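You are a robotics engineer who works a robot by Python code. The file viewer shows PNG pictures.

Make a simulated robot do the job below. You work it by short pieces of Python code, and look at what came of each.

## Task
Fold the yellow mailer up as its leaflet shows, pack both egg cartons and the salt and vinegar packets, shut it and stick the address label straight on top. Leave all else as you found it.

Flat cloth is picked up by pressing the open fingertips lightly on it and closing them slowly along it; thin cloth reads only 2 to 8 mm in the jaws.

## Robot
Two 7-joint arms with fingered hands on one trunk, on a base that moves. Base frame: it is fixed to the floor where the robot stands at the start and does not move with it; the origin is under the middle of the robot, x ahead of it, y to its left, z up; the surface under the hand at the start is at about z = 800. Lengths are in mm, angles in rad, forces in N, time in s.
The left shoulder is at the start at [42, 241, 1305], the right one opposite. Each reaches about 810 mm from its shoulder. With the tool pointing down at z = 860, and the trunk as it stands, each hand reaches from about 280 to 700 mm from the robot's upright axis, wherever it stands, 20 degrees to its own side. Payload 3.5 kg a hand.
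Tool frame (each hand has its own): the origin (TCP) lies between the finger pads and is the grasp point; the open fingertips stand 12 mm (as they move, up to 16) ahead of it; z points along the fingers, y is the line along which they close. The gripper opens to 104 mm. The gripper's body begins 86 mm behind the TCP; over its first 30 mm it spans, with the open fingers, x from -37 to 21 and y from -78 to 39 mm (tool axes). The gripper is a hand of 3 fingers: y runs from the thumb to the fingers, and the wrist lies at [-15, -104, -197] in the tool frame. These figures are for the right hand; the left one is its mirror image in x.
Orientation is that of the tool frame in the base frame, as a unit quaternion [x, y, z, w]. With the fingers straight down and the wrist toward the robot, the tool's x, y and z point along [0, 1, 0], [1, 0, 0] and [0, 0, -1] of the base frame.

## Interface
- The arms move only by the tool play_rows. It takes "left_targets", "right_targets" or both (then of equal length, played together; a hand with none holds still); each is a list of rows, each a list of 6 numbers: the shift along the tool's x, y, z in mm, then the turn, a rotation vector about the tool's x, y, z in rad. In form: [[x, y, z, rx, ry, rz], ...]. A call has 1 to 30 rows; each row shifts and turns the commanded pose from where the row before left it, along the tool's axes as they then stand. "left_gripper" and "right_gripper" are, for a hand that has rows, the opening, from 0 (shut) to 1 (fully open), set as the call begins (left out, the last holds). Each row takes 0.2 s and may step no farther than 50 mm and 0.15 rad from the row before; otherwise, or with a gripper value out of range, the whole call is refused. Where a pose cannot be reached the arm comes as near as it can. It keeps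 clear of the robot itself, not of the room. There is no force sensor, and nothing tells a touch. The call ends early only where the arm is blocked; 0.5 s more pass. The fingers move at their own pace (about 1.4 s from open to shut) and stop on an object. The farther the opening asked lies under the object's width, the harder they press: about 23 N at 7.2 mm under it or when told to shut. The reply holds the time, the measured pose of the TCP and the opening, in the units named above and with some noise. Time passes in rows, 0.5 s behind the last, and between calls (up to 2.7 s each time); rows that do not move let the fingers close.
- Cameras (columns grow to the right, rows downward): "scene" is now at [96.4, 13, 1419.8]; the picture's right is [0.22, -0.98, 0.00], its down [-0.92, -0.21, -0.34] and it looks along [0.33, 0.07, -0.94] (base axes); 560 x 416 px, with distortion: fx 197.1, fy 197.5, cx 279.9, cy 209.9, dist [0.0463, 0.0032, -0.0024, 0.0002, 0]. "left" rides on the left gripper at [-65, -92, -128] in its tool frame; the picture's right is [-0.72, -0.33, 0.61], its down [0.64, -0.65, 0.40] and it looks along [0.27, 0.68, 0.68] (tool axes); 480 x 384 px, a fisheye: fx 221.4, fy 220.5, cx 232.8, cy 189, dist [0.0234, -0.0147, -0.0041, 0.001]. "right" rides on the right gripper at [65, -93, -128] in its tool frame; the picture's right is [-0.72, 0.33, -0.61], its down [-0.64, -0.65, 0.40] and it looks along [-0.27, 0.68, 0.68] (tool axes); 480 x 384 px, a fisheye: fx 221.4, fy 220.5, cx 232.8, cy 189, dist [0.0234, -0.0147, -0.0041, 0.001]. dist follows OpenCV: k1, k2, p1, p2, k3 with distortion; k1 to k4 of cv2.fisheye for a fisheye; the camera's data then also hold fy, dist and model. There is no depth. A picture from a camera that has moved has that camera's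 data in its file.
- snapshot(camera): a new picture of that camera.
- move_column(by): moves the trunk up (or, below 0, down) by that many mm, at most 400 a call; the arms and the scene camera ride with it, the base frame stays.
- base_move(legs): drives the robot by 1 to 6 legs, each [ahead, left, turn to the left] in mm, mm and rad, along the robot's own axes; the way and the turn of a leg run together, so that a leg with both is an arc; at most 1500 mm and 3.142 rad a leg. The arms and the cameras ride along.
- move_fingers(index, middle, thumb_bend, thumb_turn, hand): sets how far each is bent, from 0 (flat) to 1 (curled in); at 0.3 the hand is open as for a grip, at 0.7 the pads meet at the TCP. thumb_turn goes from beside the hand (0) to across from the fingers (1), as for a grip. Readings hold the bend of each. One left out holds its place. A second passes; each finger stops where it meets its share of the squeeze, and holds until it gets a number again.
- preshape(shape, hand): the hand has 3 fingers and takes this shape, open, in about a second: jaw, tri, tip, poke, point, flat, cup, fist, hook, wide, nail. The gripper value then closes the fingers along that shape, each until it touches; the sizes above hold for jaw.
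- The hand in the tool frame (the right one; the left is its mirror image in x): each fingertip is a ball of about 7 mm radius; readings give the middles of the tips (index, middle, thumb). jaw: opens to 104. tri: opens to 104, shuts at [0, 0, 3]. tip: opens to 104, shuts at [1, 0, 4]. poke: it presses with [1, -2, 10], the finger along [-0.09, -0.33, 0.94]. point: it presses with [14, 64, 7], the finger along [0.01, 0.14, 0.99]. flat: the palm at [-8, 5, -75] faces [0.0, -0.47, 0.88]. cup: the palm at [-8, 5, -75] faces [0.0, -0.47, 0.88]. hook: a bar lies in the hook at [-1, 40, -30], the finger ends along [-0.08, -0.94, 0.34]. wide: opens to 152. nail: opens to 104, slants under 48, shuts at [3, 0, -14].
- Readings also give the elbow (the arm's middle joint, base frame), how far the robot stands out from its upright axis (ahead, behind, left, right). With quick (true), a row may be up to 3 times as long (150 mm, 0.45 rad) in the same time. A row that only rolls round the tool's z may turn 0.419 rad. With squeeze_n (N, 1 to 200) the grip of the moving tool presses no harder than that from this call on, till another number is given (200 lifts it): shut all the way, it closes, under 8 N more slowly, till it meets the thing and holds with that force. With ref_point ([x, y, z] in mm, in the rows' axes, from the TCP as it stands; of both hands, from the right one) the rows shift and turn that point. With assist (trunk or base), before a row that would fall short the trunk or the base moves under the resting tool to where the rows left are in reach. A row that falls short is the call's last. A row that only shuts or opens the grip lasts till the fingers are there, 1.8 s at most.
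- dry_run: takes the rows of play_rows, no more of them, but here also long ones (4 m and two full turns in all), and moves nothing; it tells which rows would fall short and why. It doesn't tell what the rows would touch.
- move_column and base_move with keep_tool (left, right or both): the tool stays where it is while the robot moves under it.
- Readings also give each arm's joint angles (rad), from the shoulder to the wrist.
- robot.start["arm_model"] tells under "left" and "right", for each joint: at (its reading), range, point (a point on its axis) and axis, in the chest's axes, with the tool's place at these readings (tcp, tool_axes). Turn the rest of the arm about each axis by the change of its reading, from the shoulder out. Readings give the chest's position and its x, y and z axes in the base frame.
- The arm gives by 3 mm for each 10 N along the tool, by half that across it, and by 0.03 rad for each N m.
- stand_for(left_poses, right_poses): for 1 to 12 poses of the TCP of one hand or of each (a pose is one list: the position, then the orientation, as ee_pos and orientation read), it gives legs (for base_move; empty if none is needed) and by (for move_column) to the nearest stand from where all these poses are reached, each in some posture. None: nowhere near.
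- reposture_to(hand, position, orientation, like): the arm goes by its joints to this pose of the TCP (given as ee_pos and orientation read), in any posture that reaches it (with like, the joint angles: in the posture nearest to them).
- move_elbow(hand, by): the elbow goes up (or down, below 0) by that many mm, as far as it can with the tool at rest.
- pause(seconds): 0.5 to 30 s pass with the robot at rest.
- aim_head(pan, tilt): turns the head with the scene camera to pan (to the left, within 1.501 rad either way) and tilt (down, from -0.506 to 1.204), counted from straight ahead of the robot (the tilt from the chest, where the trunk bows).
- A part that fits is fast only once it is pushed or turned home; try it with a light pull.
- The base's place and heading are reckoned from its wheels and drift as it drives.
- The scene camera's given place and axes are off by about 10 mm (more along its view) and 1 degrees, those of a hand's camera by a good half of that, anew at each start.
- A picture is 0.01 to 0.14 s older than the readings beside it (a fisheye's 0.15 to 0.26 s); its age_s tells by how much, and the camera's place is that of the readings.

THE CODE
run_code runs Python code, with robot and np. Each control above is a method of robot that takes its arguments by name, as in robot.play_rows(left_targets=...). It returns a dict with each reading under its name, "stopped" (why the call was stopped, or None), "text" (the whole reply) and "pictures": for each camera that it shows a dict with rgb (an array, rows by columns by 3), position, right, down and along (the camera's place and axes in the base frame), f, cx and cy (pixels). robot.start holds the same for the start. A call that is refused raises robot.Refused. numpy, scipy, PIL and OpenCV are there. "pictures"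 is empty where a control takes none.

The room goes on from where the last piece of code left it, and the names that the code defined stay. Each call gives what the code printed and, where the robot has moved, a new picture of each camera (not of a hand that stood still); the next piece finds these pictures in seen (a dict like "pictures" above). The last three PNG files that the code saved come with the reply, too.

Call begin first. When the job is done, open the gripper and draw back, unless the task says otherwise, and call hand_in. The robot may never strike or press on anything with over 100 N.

Request:
begin()

```text
The code runs in /workdir/runs/start0.
time_s: 0.0
left_ee_pos: [437.9, 388.2, 1094.2]
left_orientation: [0.707, 0.707, 0.0, 0.0]
left_width: 103.5
left_shape: jaw
left_bend: [0.3, 0.3, 0.3, 0.97]
left_fingertips: [[-5.7, 58.6, 2.7], [10.5, 59.0, 4.9], [0.3, -59.0, 2.4]]
left_joint angles: [0.312, 0.918, 0.112, 2.119, 0.881, -1.606, 0.365]
left_elbow: [114.8, 483.1, 1138.0]
right_ee_pos: [551.8, -94.4, 1017.3]
right_orientation: [0.707, 0.707, 0.0, 0.0]
right_width: 103.7
right_shape: jaw
right_bend: [0.3, 0.3, 0.3, 0.97]
right_fingertips: [[5.7, 58.3, 2.8], [-11.0, 58.5, 3.4], [-0.1, -59.4, 1.9]]
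right_joint angles: [0.834, 0.239, -0.747, 1.658, 0.262, -1.588, 0.745]
right_elbow: [265.5, -292.8, 1108.5]
trunk travel left (down, up): [-400.0, 354.0]
robot x, y, heading: [-3.5, 0.5, 0.001]
stands out: [627.0, 240.0, 557.0, 363.0]
chest position: [22.0, -0.0, 1306.6]
chest axes: [[0.9981, 0.0, -0.0615], [0.0, 1.0, 0.0], [0.0615, 0.0, 0.9981]]
head pan, tilt: [0.22, 1.223]
at 0 s; pictures: scene, right, left
```

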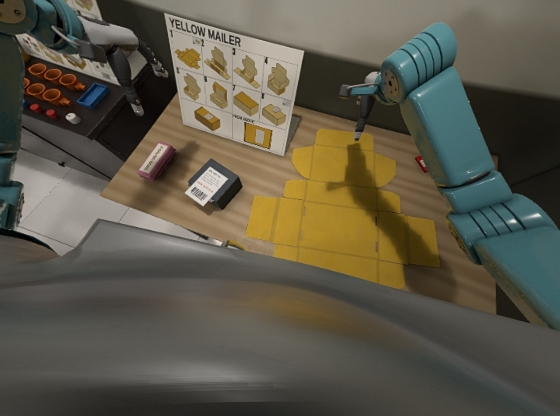

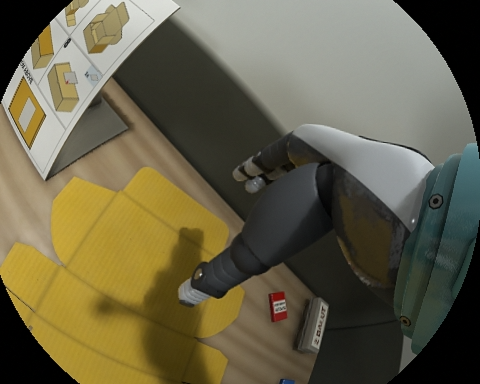

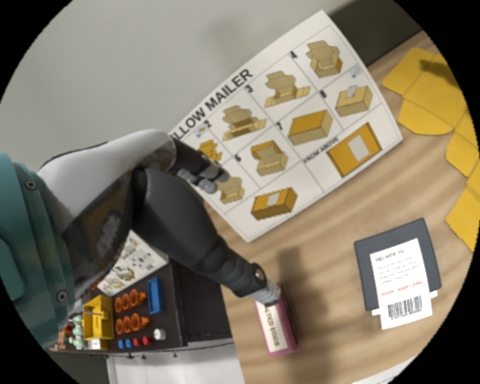

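```python
import numpy as np, cv2, os
from PIL import Image
print(robot.start.keys())
for k,v in robot.start['pictures'].items():
    print(k, {a:(b if a!='rgb' else b.shape) for a,b in v.items()})
print(robot.start['arm_model'])
print(robot.start['text'])
def save(img,name,scale=1):
    im=Image.fromarray(np.asarray(img).astype(np.uint8))
    if scale!=1: im=im.resize((int(im.width*scale),int(im.height*scale)),Image.LANCZOS)
    im.save(name)
save(robot.start['pictures']['scene']['rgb'],'s.png',2.5)
save(robot.start['pictures']['left']['rgb'],'l.png',2.5)
print(os.getcwd())
```

```text
dict_keys(['stopped', 'text', 'time_s', 'left_ee_pos', 'left_orientation', 'left_width', 'left_shape', 'left_bend', 'left_fingertips', 'left_joint angles', 'left_elbow', 'right_ee_pos', 'right_orientation', 'right_width', 'right_shape', 'right_bend', 'right_fingertips', 'right_joint angles', 'right_elbow', 'trunk travel left (down, up)', 'robot x, y, heading', 'stands out', 'chest position', 'chest axes', 'head pan, tilt', 'pictures', 'arm_model'])
scene {'position': array([  96.4,   13. , 1419.8]), 'right': array([ 0.2182, -0.9759,  0.    ]), 'down': array([-0.9177, -0.2052, -0.34  ]), 'along': array([ 0.3318,  0.0742, -0.9404]), 'f': 197.1, 'cx': 279.9, 'cy': 209.9, 'fy': 197.5, 'dist': array([ 0.0463,  0.0032, -0.0024,  0.0002,  0.    ]), 'model': 'radial', 'age_s': 0.04, 'rgb': (416, 560, 3)}
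right {'position': array([ 457.3,  -28.9, 1144.4]), 'right': array([ 0.3264, -0.719 ,  0.6137]), 'down': array([-0.6533, -0.6407, -0.4033]), 'along': array([ 0.6831, -0.2693, -0.6788]), 'f': 221.4, 'cx': 232.8, 'cy': 189.0, 'fy': 220.5, 'dist': array([ 0.0234, -0.0147, -0.0041,  0.001 ]), 'model': 'fisheye', 'age_s': 0.212, 'rgb': (384, 480, 3)}
left {'position': array([ 346.6,  323.9, 1222.5]), 'right': array([-0.3262, -0.7193, -0.6133]), 'down': array([-0.6527,  0.6407, -0.4044]), 'along': array([ 0.6839,  0.2684, -0.6784]), 'f': 221.4, 'cx': 232.8, 'cy': 189.0, 'fy': 220.5, 'dist': array([ 0.0234, -0.0147, -0.0041,  0.001 ]), 'model': 'fisheye', 'age_s': 0.214, 'rgb': (384, 480, 3)}
{'left': {'at': [0.31172, 0.91839, 0.1117, 2.11935, 0.88226, -1.60623, 0.36495], 'range': [[-1.15192, 2.96706], [-0.40143, 2.56563], [-2.56563, 2.56563], [0.03491, 2.51327], [-2.86234, 2.86234], [-2.00713, 2.00713], [-3.00197, 3.00197]], 'point': [[20.0, 173.5, 0.0], [20.0, 240.5, 0.0], [36.9, 312.4, -52.3], [102.6, 482.1, -163.1], [182.1, 470.8, -115.0], [312.1, 403.4, 4.9], [347.8, 403.4, -36.9]], 'axis': [[0.0, -1.0, 0.0], [0.9518, 0.0, 0.3068], [-0.1863, -0.7946, 0.5779], [0.3484, -0.6034, -0.7173], [-0.6868, 0.3565, -0.6334], [-0.2712, -0.9342, -0.2318], [-0.6496, 0.0, 0.7603]], 'slides': [False, False, False, False, False, False, False], 'tcp': [428.4, 388.3, -185.6], 'tool_axes': [[-0.0001, 1.0, 0.0], [0.9981, 0.0001, 0.0613], [0.0613, 0.0, -0.9981]]}, 'right': {'at': [0.83409, 0.23998, -0.7477, 1.65841, 0.26197, -1.58773, 0.74543], 'range': [[-1.15192, 2.96706], [-0.40143, 2.56563], [-2.56563, 2.56563], [0.03491, 2.51327], [-2.86234, 2.86234], [-2.00713, 2.00713], [-3.00197, 3.00197]], 'point': [[20.0, -173.5, 0.0], [20.0, -240.5, 0.0], [85.1, -262.0, -59.0], [254.6, -293.2, -184.3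], [325.5, -237.9, -158.3], [429.0, -109.4, -65.5], [464.7, -109.4, -107.4]], 'axis': [[0.0, -1.0, 0.0], [-0.6718, 0.0, -0.7407], [0.7195, -0.2377, -0.6526], [0.3278, -0.7122, 0.6208], [0.5471, 0.6788, 0.4899], [0.5161, -0.7343, 0.441], [0.6496, 0.0, -0.7602]], 'slides': [False, False, False, False, False, False, False], 'tcp': [545.3, -94.3, -256.0], 'tool_axes': [[-0.0006, 1.0, -0.0005], [0.9981, 0.0006, 0.0613], [0.0613, -0.0004, -0.9981]]}}
time_s: 0.0
left_ee_pos: [437.9, 388.2, 1094.2]
left_orientation: [0.707, 0.707, 0.0, 0.0]
left_width: 103.5
left_shape: jaw
left_bend: [0.3, 0.3, 0.3, 0.97]
left_fingertips: [[-5.7, 58.6, 2.7], [10.5, 59.0, 4.9], [0.3, -59.0, 2.4]]
left_joint angles: [0.312, 0.918, 0.112, 2.119, 0.881, -1.606, 0.365]
left_elbow: [114.8, 483.1, 1138.0]
right_ee_pos: [551.8, -94.4, 1017.3]
right_orientation: [0.707, 0.707, 0.0, 0.0]
right_width: 103.7
right_shape: jaw
right_bend: [0.3, 0.3, 0.3, 0.97]
right_fingertips: [[5.7, 58.3, 2.8], [-11.0, 58.5, 3.4], [-0.1, -59.4, 1.9]]
right_joint angles: [0.834, 0.239, -0.747, 1.658, 0.262, -1.588, 0.745]
right_elbow: [265.5, -292.8, 1108.5]
trunk travel left (down, up): [-400.0, 354.0]
robot x, y, heading: [-3.5, 0.5, 0.001]
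stands out: [627.0, 240.0, 557.0, 363.0]
chest position: [22.0, -0.0, 1306.6]
chest axes: [[0.9981, 0.0, -0.0615], [0.0, 1.0, 0.0], [0.0615, 0.0, 0.9981]]
head pan, tilt: [0.22, 1.223]
/workdir/runs/start0
at 0 s; pictures: s.png, l.png
```

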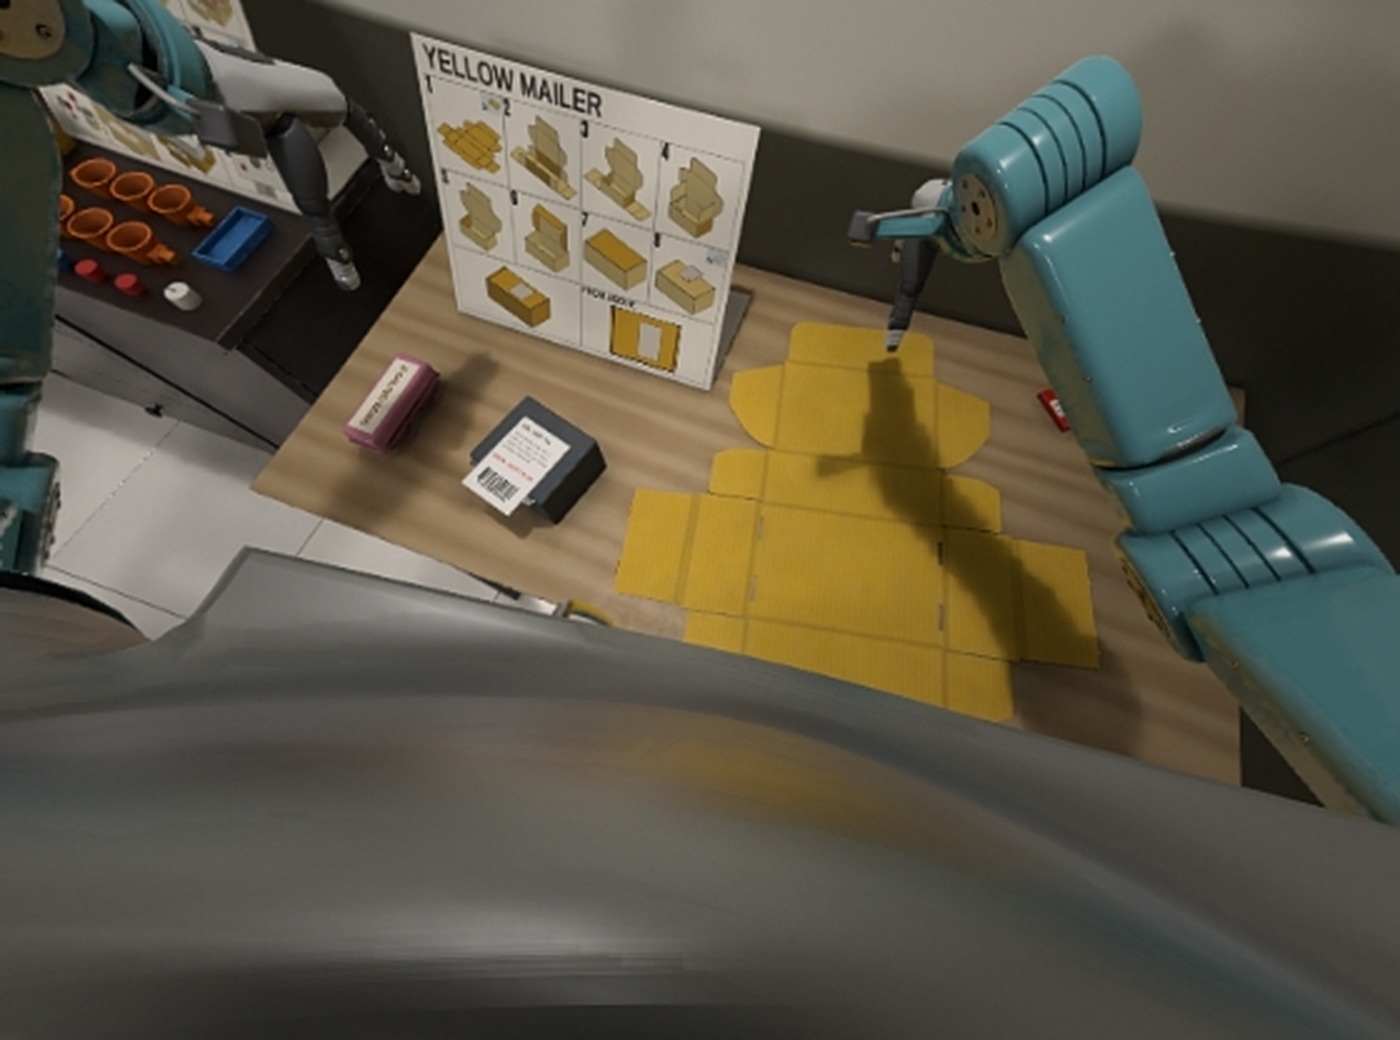

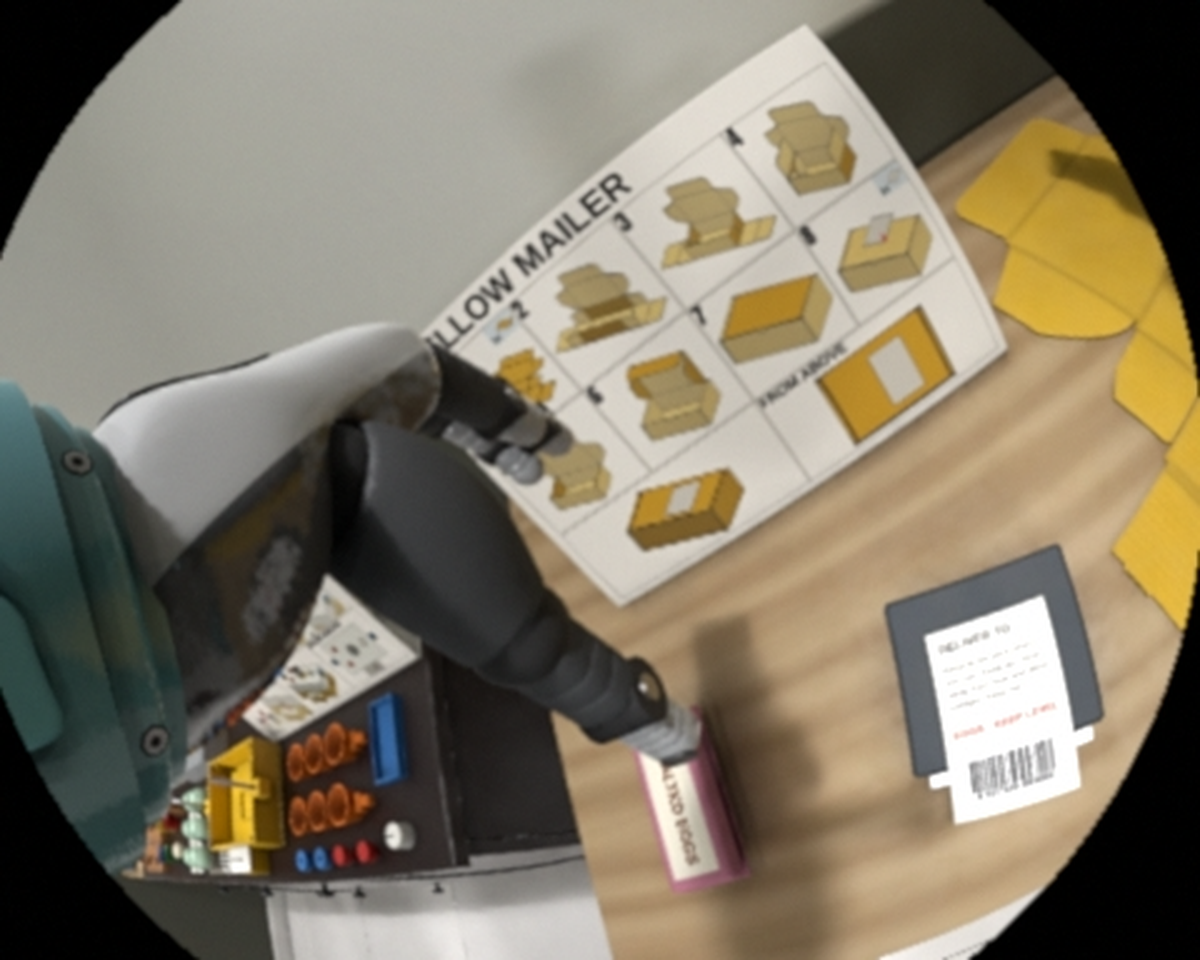

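```python
from scipy.spatial.transform import Rotation as Rot, Slerp
np.set_printoptions(precision=1,suppress=True,linewidth=160)
def project(cam,P):
    P=np.atleast_2d(np.asarray(P,float))
    d=P-cam['position']
    X=d@cam['right'];Y=d@cam['down'];Z=d@cam['along']
    k=cam['dist']
    if cam['model']=='fisheye':
        r=np.hypot(X,Y); th=np.arctan2(r,Z)
        td=th*(1+k[0]*th**2+k[1]*th**4+k[2]*th**6+k[3]*th**8)
        s=td/np.maximum(r,1e-9)
        u=cam['f']*X*s+cam['cx']; v=cam['fy']*Y*s+cam['cy']
        bad=th>1.45
    else:
        Zs=np.maximum(Z,1e-6)
        x=X/Zs;y=Y/Zs;r2=x*x+y*y
        rad=1+k[0]*r2+k[1]*r2**2+k[4]*r2**3
        xd=x*rad+2*k[2]*x*y+k[3]*(r2+2*x*x); yd=y*rad+k[2]*(r2+2*y*y)+2*k[3]*x*y
        u=cam['f']*xd+cam['cx']; v=cam['fy']*yd+cam['cy']
        bad=(Z<1)|(r2>9)
    u=np.where(bad,-1e4,u);v=np.where(bad,-1e4,v)
    return np.stack([u,v],-1)
def ray(cam,uv):
    uv=np.atleast_2d(np.asarray(uv,float))
    K=np.array([[cam['f'],0,cam['cx']],[0,cam['fy'],cam['cy']],[0,0,1]])
    if cam['model']=='fisheye':
        xd=(uv[:,0]-cam['cx'])/cam['f']; yd=(uv[:,1]-cam['cy'])/cam['fy']
        td=np.hypot(xd,yd); th=td.copy(); k=cam['dist']
        for _ in range(30):
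            th=td/(1+k[0]*th**2+k[1]*th**4+k[2]*th**6+k[3]*th**8)
        s=np.sin(th)/np.maximum(td,1e-9)
        d=np.stack([xd*s,yd*s,np.cos(th)],-1)
    else:
        p=cv2.undistortPoints(uv.reshape(-1,1,2),K,np.asarray(cam['dist'],float)).reshape(-1,2)
        d=np.concatenate([p,np.ones((len(p),1))],1); d/=np.linalg.norm(d,axis=1,keepdims=True)
    return d@np.stack([cam['right'],cam['down'],cam['along']])
def onz(cam,uv,z):
    d=ray(cam,uv); t=(z-cam['position'][2])/d[:,2]
    return cam['position']+d*t[:,None]
def tri(obs):
    A=np.zeros((3,3));b=np.zeros(3)
    for cam,uv in obs:
        d=ray(cam,uv)[0];M=np.eye(3)-np.outer(d,d);A+=M;b+=M@cam['position']
    p=np.linalg.solve(A,b)
    res=[np.linalg.norm(project(c,p)[0]-np.array(uv)) for c,uv in obs]
    return p,np.array(res)
def remap(cam,P,shape):
    uv=project(cam,P).astype(np.float32).reshape(shape+(2,))
    return cv2.remap(np.ascontiguousarray(cam['rgb']),uv[...,0],uv[...,1],cv2.INTER_CUBIC)
def topdown(cam,z,xr,yr,s=1.5,grid=50):
    # up = +x, left = +y
    xs=np.arange(xr[1],xr[0],-1/s); ys=np.arange(yr[1],yr[0],-1/s)
    X,Y=np.meshgrid(xs,ys,indexing='ij')
    im=remap(cam,np.stack([X.ravel(),Y.ravel(),np.full(X.size,z)],-1),X.shape).copy()
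    if grid:
        ov=im.copy()
        for x in range(int(np.ceil(xr[0]/grid))*grid,int(xr[1])+1,grid):
            r=int(round((xr[1]-x)*s)); cv2.line(ov,(0,r),(im.shape[1],r),(0,255,255),1); cv2.putText(im,str(x),(2,r-2),0,0.45,(255,255,255),1);cv2.putText(ov,str(x),(2,r-2),0,0.45,(255,255,255),1)
        for y in range(int(np.ceil(yr[0]/grid))*grid,int(yr[1])+1,grid):
            c=int(round((yr[1]-y)*s)); cv2.line(ov,(c,0),(c,im.shape[0]),(0,255,255),1); cv2.putText(im,str(y),(c+2,12),0,0.45,(255,255,255),1);cv2.putText(ov,str(y),(c+2,12),0,0.45,(255,255,255),1)
        im=cv2.addWeighted(im,0.72,ov,0.28,0)
    return im
def vcam(cam,target,fov=60,W=1000,H=800,up=(0,0,1)):
    a=np.asarray(target,float)-cam['position'];a/=np.linalg.norm(a)
    r=np.cross(a,np.asarray(up,float));r/=np.linalg.norm(r);d=np.cross(a,r)
    f=W/2/np.tan(np.radians(fov)/2)
    v=dict(position=cam['position'],right=r,down=d,along=a,f=f,fy=f,cx=W/2,cy=H/2,dist=np.zeros(5),model='radial')
    U,V=np.meshgrid(np.arange(W),np.arange(H))
    P=cam['position']+100*(((U.ravel()-W/2)/f)[:,None]*r+((V.ravel()-H/2)/f)[:,None]*d+a)
    v['rgb']=remap(cam,P,(H,W))
    return v
P0=robot.start['pictures']
save(topdown(P0['scene'],800,(100,800),(-600,600),1.2),'a.png')
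save(topdown(P0['right'],800,(100,800),(-600,600),1.2),'b.png')
save(topdown(P0['left'],800,(100,800),(-600,600),1.2),'c.png')
```

```text
at 0 s; pictures: a.png, b.png, c.png
```

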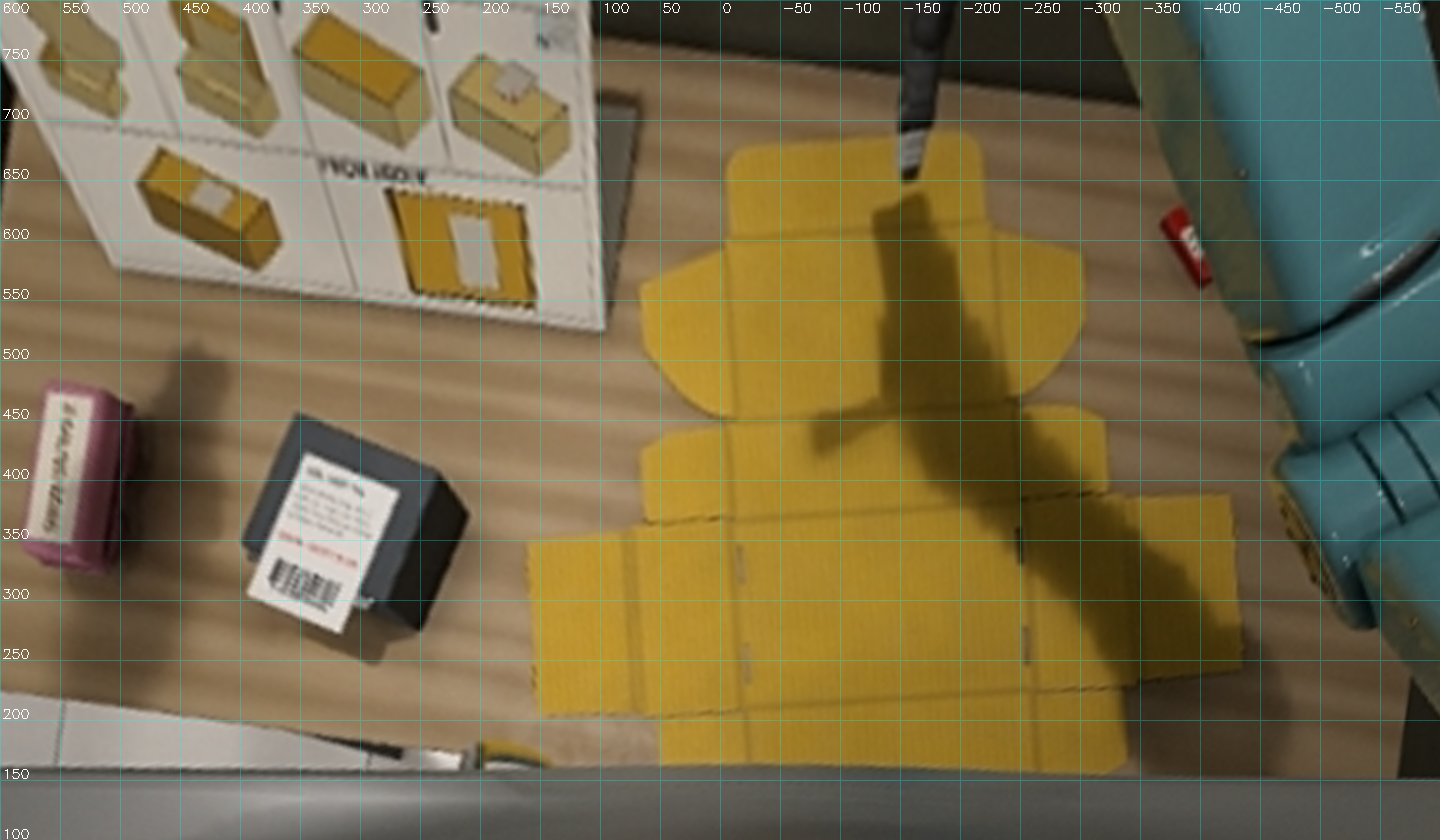

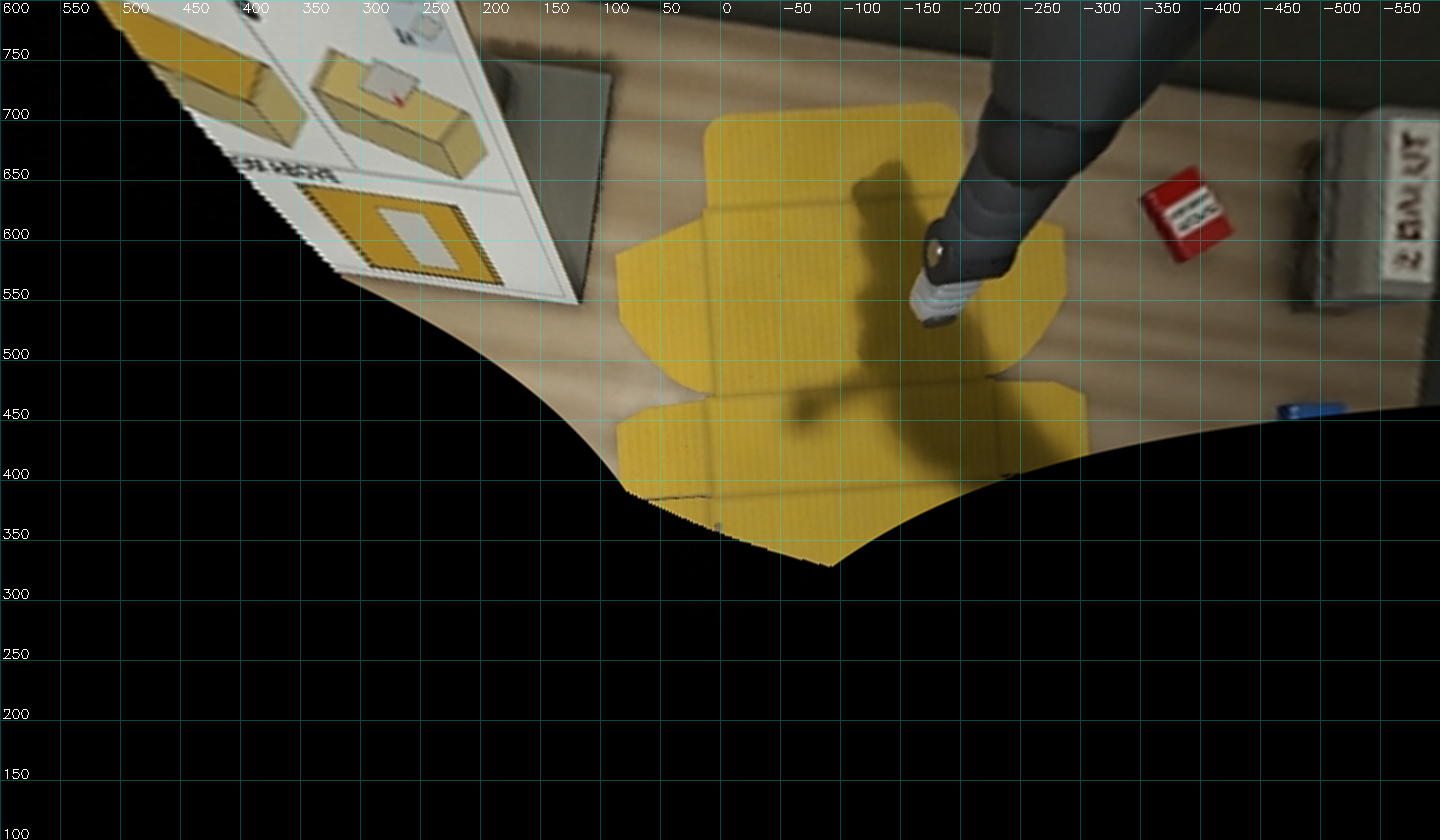

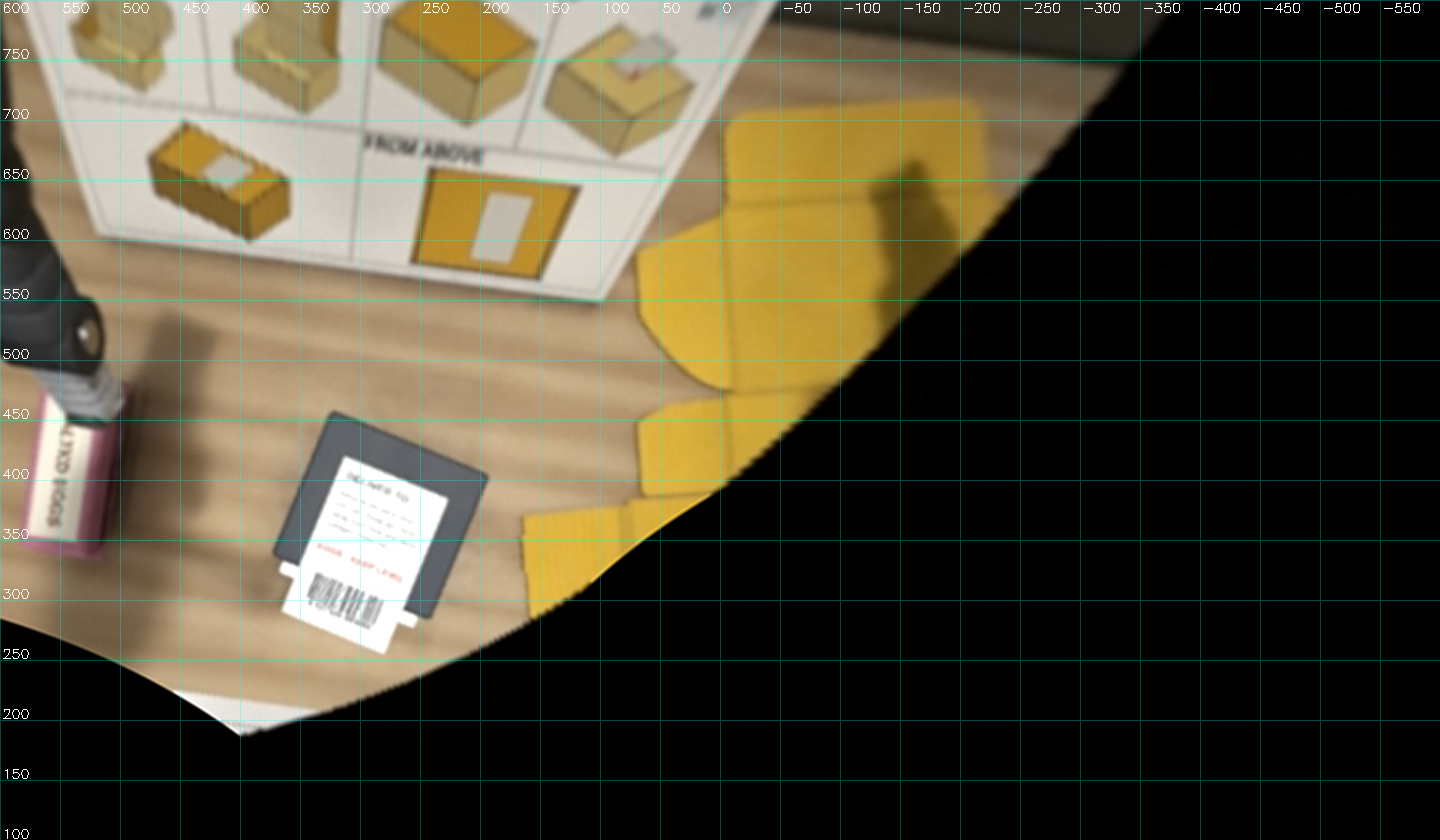

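```python
def px(u,v,s=2.5): return ((u+0.5)/s-0.5,(v+0.5)/s-0.5)
for n,a,b in [('TR',(760,128),(806,26)),('BR',(711,390),(1006,350)),('BL',(458,312),(620,606))]:
    print(n,tri([(P0['scene'],px(*a)),(P0['left'],px(*b))]))
S={'last':robot.start}
CMD={}
def meas(h,r=None):
    r=r or S['last']
    return np.array(r[h+'_ee_pos'],float),Rot.from_quat(r[h+'_orientation'])
def sync(h=None):
    for k in ([h] if h else ['left','right']): CMD[k]=meas(k)
sync()
def upd(r):
    S['last']=r
    if r.get('stopped'): print('STOPPED:',r['stopped'])
    return r
def interp(p0,R0,p1,R1,step,rstep):
    n=max(1,int(np.ceil(max(np.linalg.norm(p1-p0)/step,(R0.inv()*R1).magnitude()/rstep)-1e-9)))
    return n
def seg(p0,R0,p1,R1,n):
    rv=(R0.inv()*R1).as_rotvec()
    return [(p0+(p1-p0)*i/n,R0*Rot.from_rotvec(rv*i/n)) for i in range(1,n+1)]
def torows(p0,R0,poses):
    rows=[]
    for p,R in poses:
        rows.append([float(x) for x in list(R0.inv().apply(p-p0))+list((R0.inv()*R).as_rotvec())]); p0,R0=p,R
    return rows
def expand(h,wps,step=40,rstep=0.13,start=None):
    p0,R0=start or CMD[h]; out=[]
    for w in wps:
        p1=np.array(w[0],float) if w[0] is not None else p0; R1=w[1] if len(w)>1 and w[1] is not None else R0
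        st=w[2] if len(w)>2 else step
        out+=seg(p0,R0,p1,R1,interp(p0,R0,p1,R1,st,rstep)); p0,R0=p1,R1
    return out
def status(hs=('left','right')):
    r=S['last']
    for h in hs:
        p,R=meas(h);pc,Rc=CMD[h]
        print(h,'pos',p,'err',p-pc,'rot err %.3f'%(Rc.inv()*R).magnitude(),'w',r[h+'_width'],'j',r[h+'_joint angles'])
def play(L=None,R=None,lg=None,rg=None,**kw):
    # L,R: lists of poses (one per row)
    n=max(len(L or []),len(R or []))
    d={}
    if L: d['left']=list(L)+[L[-1]]*(n-len(L))
    if R: d['right']=list(R)+[R[-1]]*(n-len(R))
    for i in range(0,n,30):
        a=dict(kw)
        for h in d: a[h+'_targets']=torows(*CMD[h],d[h][i:i+30])
        if lg is not None: a['left_gripper']=lg
        if rg is not None: a['right_gripper']=rg
        r=upd(robot.play_rows(**a))
        if r['stopped']:
            print(r['text'][:600]); 
            for h in d: sync(h)
            return False
        for h in d: CMD[h]=d[h][min(i+30,n)-1]
    return True
def go(h,wps,g=None,step=40,rstep=0.13,quiet=False,**kw):
    ps=expand(h,wps,step,rstep)
    ok=play(L=ps,lg=g,**kw) if h=='left' else play(R=ps,rg=g,**kw)
    if not quiet: status([h])
    return ok
def dry(h,wps,start=None):
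    p0,R0=CMD[h]
    ps=[]
    R_=R0
    for w in wps:
        R_=w[1] if len(w)>1 and w[1] is not None else R_
        ps.append((np.array(w[0],float),R_))
    r=robot.dry_run(**{h+'_targets':torows(p0,R0,ps)})
    return r['text']
RD=Rot.from_matrix(np.array([[0,1,0],[1,0,0],[0,0,-1]],float).T)
def ori(yaw=0,pitch=0,roll=0):
    # degrees. start: fingers down, wrist toward robot. pitch>0: fingers tip forward(+y tool dir); roll about the forward axis (>0: tips go to the left); yaw about base z
    return Rot.from_euler('z',yaw,degrees=True)*Rot.from_euler('x',roll,degrees=True)*Rot.from_euler('y',-pitch,degrees=True)*RD
print(ori(0,30,0).as_matrix(), ori(0,0,30).as_matrix()[:,2])
CAMOFF={'left':np.array([-65,-92,-128.]),'right':np.array([65,-93,-128.])}
def snap(c):
    r=robot.snapshot(camera=c); return r['pictures'][c]
print(dry('left',[((520,330,1080),ori(-20,30,0))]))
```

```text
TR (array([ 690.6,   80.7, 1055.2]), array([4.6, 5.1]))
BR (array([549.6,  94.4, 779.1]), array([2.2, 3.7]))
BL (array([625.2, 543.6, 748.8]), array([2.4, 3.8]))
[[ 0.   0.9  0.5]
 [ 1.   0.   0. ]
 [ 0.   0.5 -0.9]] [ 0.   0.5 -0.9]
every row is in reach
left fingertips at the last pose, as now bent (base frame): [[567.0, 307.0, 1106.0], [574.0, 322.0, 1106.0], [473.0, 347.0, 1049.0]]
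at 0 s; pictures: scene
```

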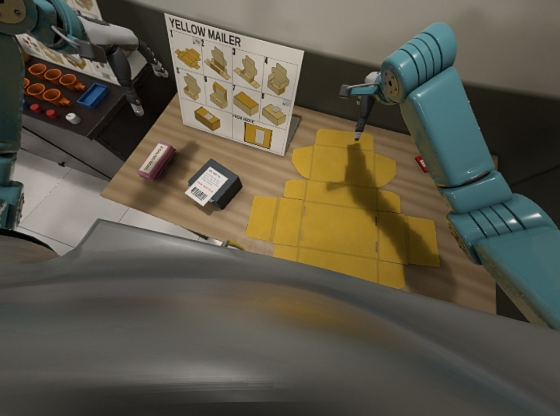

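```python
go('left',[((525,400,1010),ori(0,10,0))])
robot.pause(seconds=0.5)
c=snap('left'); L1=c
save(vcam(c,(640,300,940),100,1400,1100)['rgb'],'a.png')
```

```text
left pos [ 524.8  402.3 1011.5] err [-0.2  2.3  1.5] rot err 0.005 w 103.6 j [0.314, 0.756, -0.023, 1.801, 0.667, -1.168, 0.188]
at 2 s; pictures: scene, left, a.png
```

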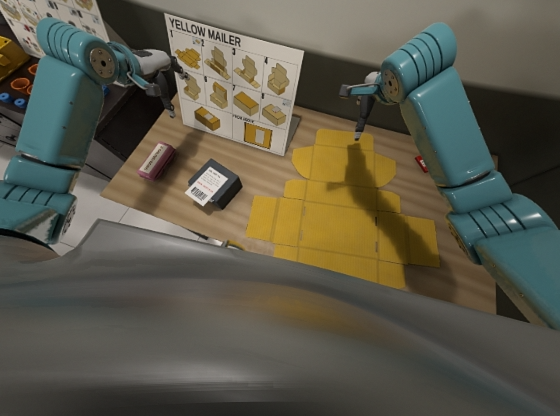

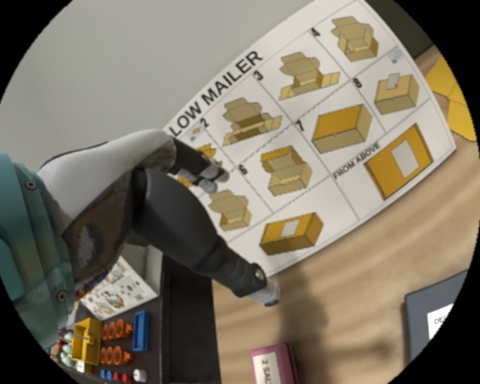

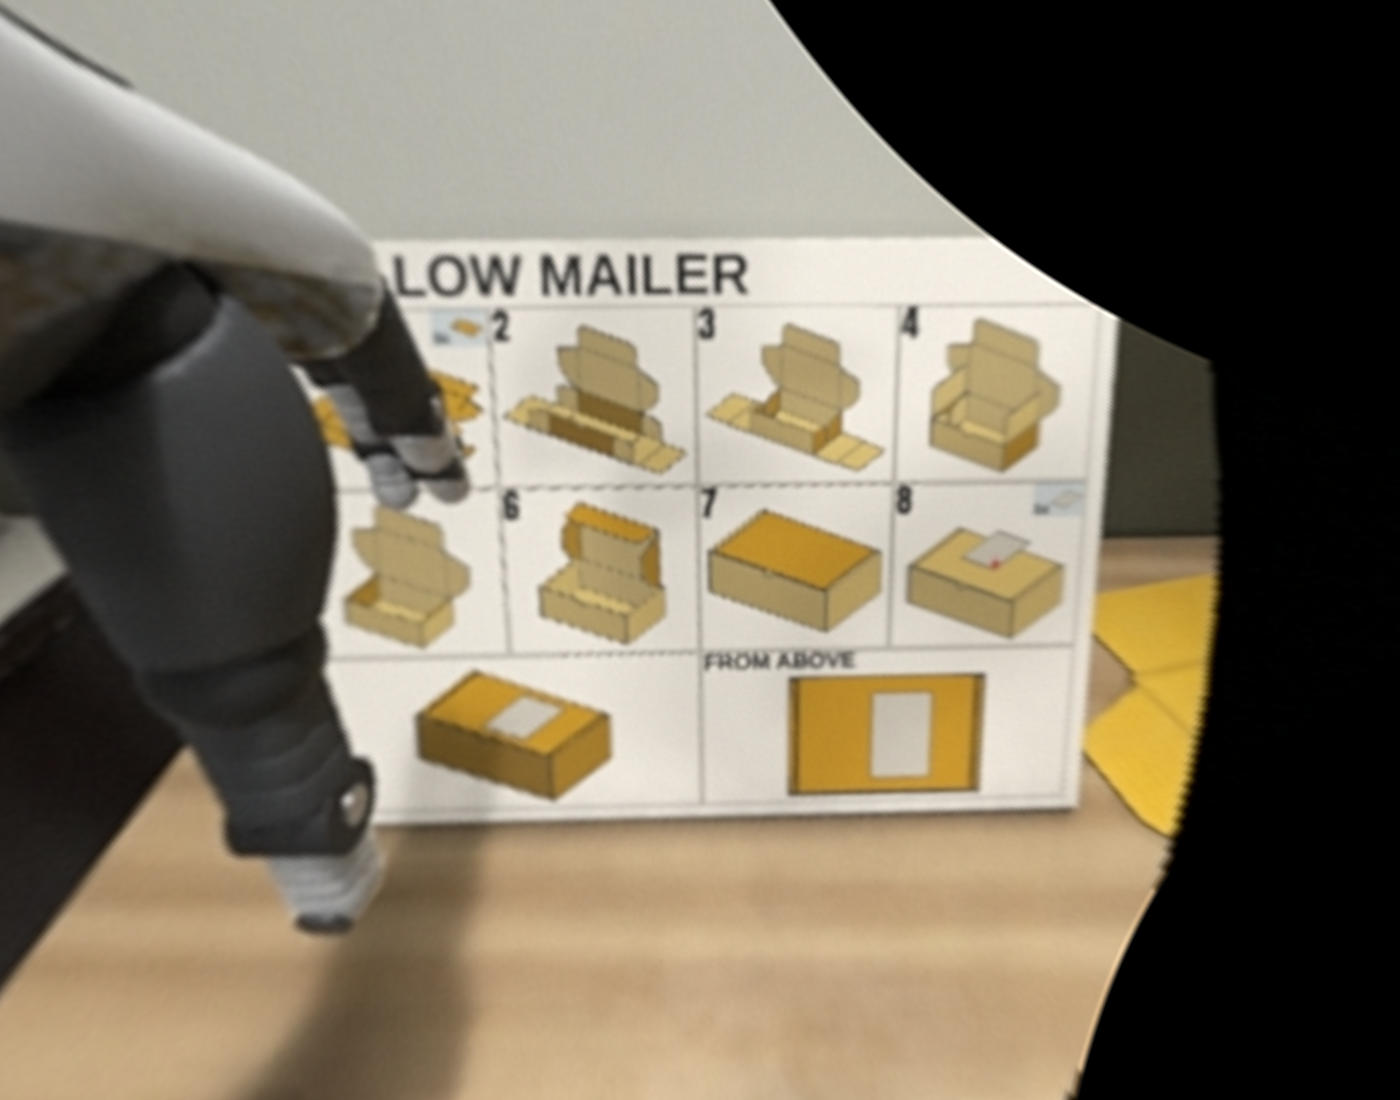

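```python
go('left',[((535,290,960),ori(15,5,0))])
robot.pause(seconds=0.5)
c=snap('left'); L2=c
save(vcam(c,(620,230,930),100,1400,1100)['rgb'],'a.png')
```

```text
left pos [534.8 289.6 961.7] err [-0.2 -0.4  1.7] rot err 0.005 w 103.6 j [0.415, 0.429, -0.281, 1.806, 0.122, -1.393, 0.59]
at 4 s; pictures: scene, left, a.png
```

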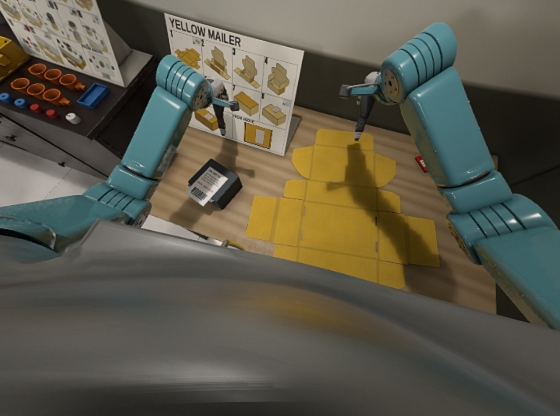

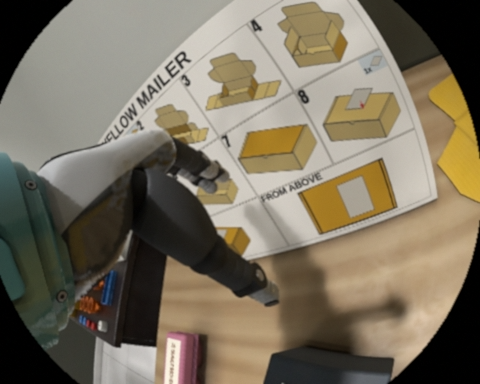

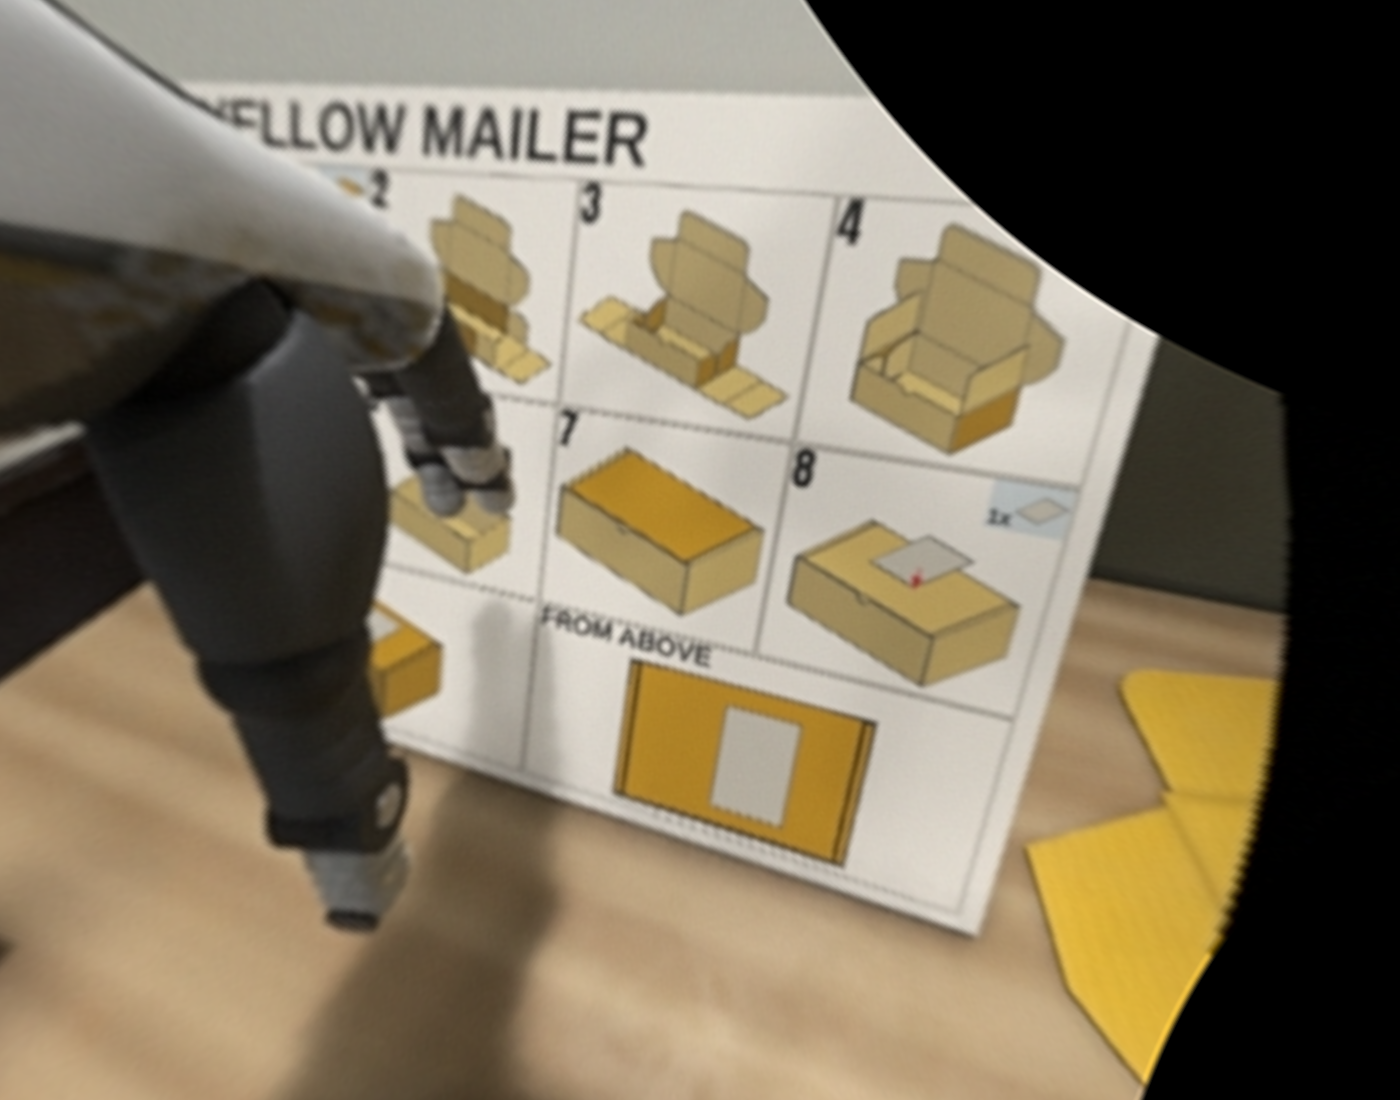

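```python
go('left',[((450,330,1080),ori(0,0,0))])
go('right',[((480,-330,1030),ori(0,-15,0))])
robot.pause(seconds=0.5)
c=snap('right'); R1=c
save(c['rgb'],'b.png',2.5)
save(topdown(c,800,(100,800),(-700,100),1.5),'a.png')
```

```text
left pos [ 448.7  329.5 1080. ] err [-1.3 -0.5  0. ] rot err 0.003 w 103.6 j [0.41, 0.681, 0.0, 2.182, 0.658, -1.756, 0.377]
right pos [ 480.2 -327.6 1031.1] err [0.2 2.4 1.1] rot err 0.007 w 103.7 j [0.66, 0.747, -0.344, 1.805, 0.784, -1.71, 0.412]
at 7 s; pictures: scene, right, left, b.png, a.png
```

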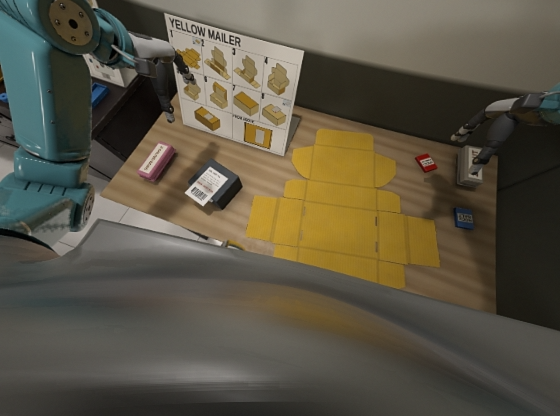

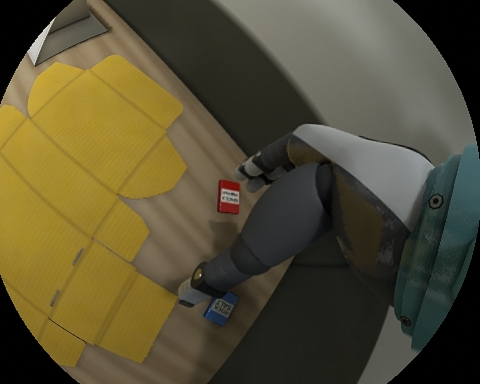

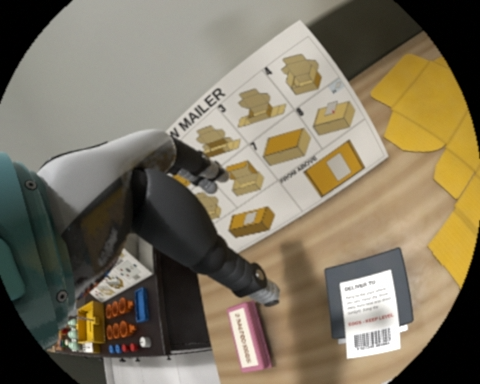

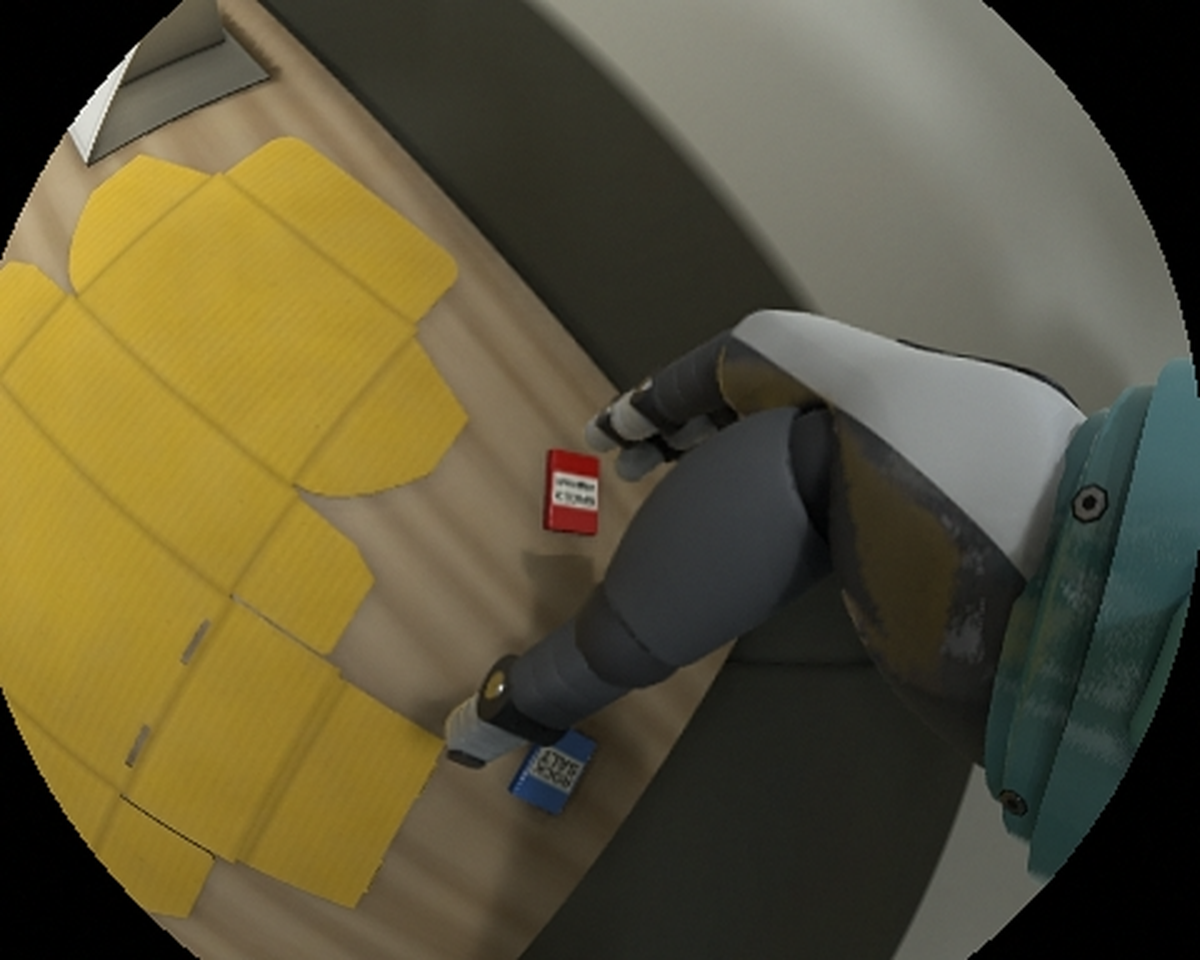

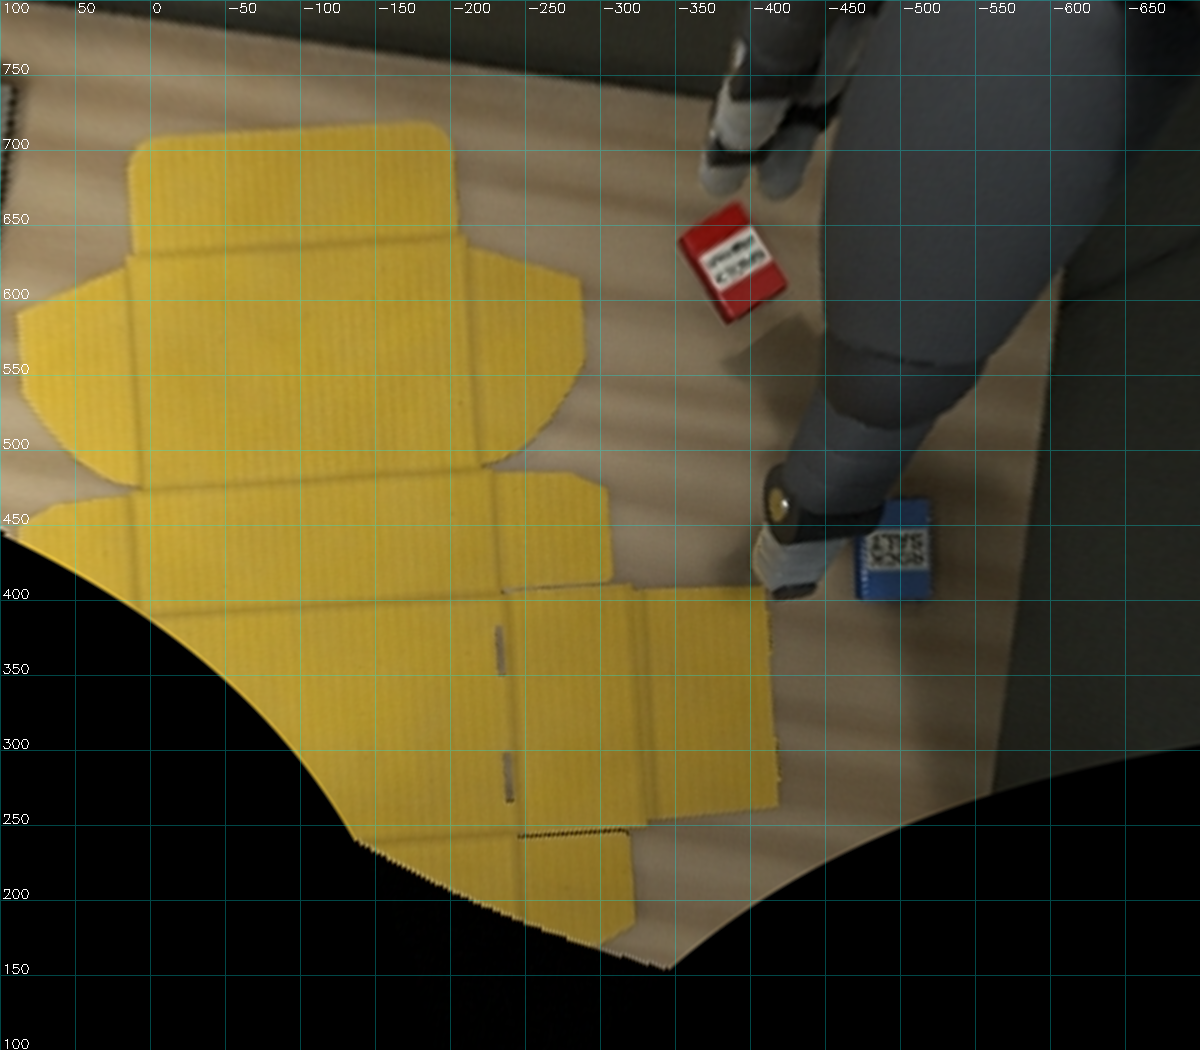

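```python
print(dry('left',[((330,180,1050),ori(-20,-30,0))]))
go('left',[((340,200,1050),ori(-20,-30,0))])
robot.pause(seconds=0.5)
c=snap('left'); L3=c
save(c['rgb'],'b.png',2.5)
save(topdown(c,800,(0,650),(-400,500),1.5),'a.png')
```

```text
every row is in reach
left fingertips at the last pose, as now bent (base frame): [[374.0, 158.0, 1018.0], [380.0, 173.0, 1017.0], [281.0, 198.0, 1078.0]]
left pos [ 339.3  199.2 1048.9] err [-0.7 -0.8 -1.1] rot err 0.005 w 103.6 j [0.827, 0.724, -0.73, 2.215, 1.105, -1.986, 0.75]
at 9 s; pictures: scene, left, b.png, a.png
```

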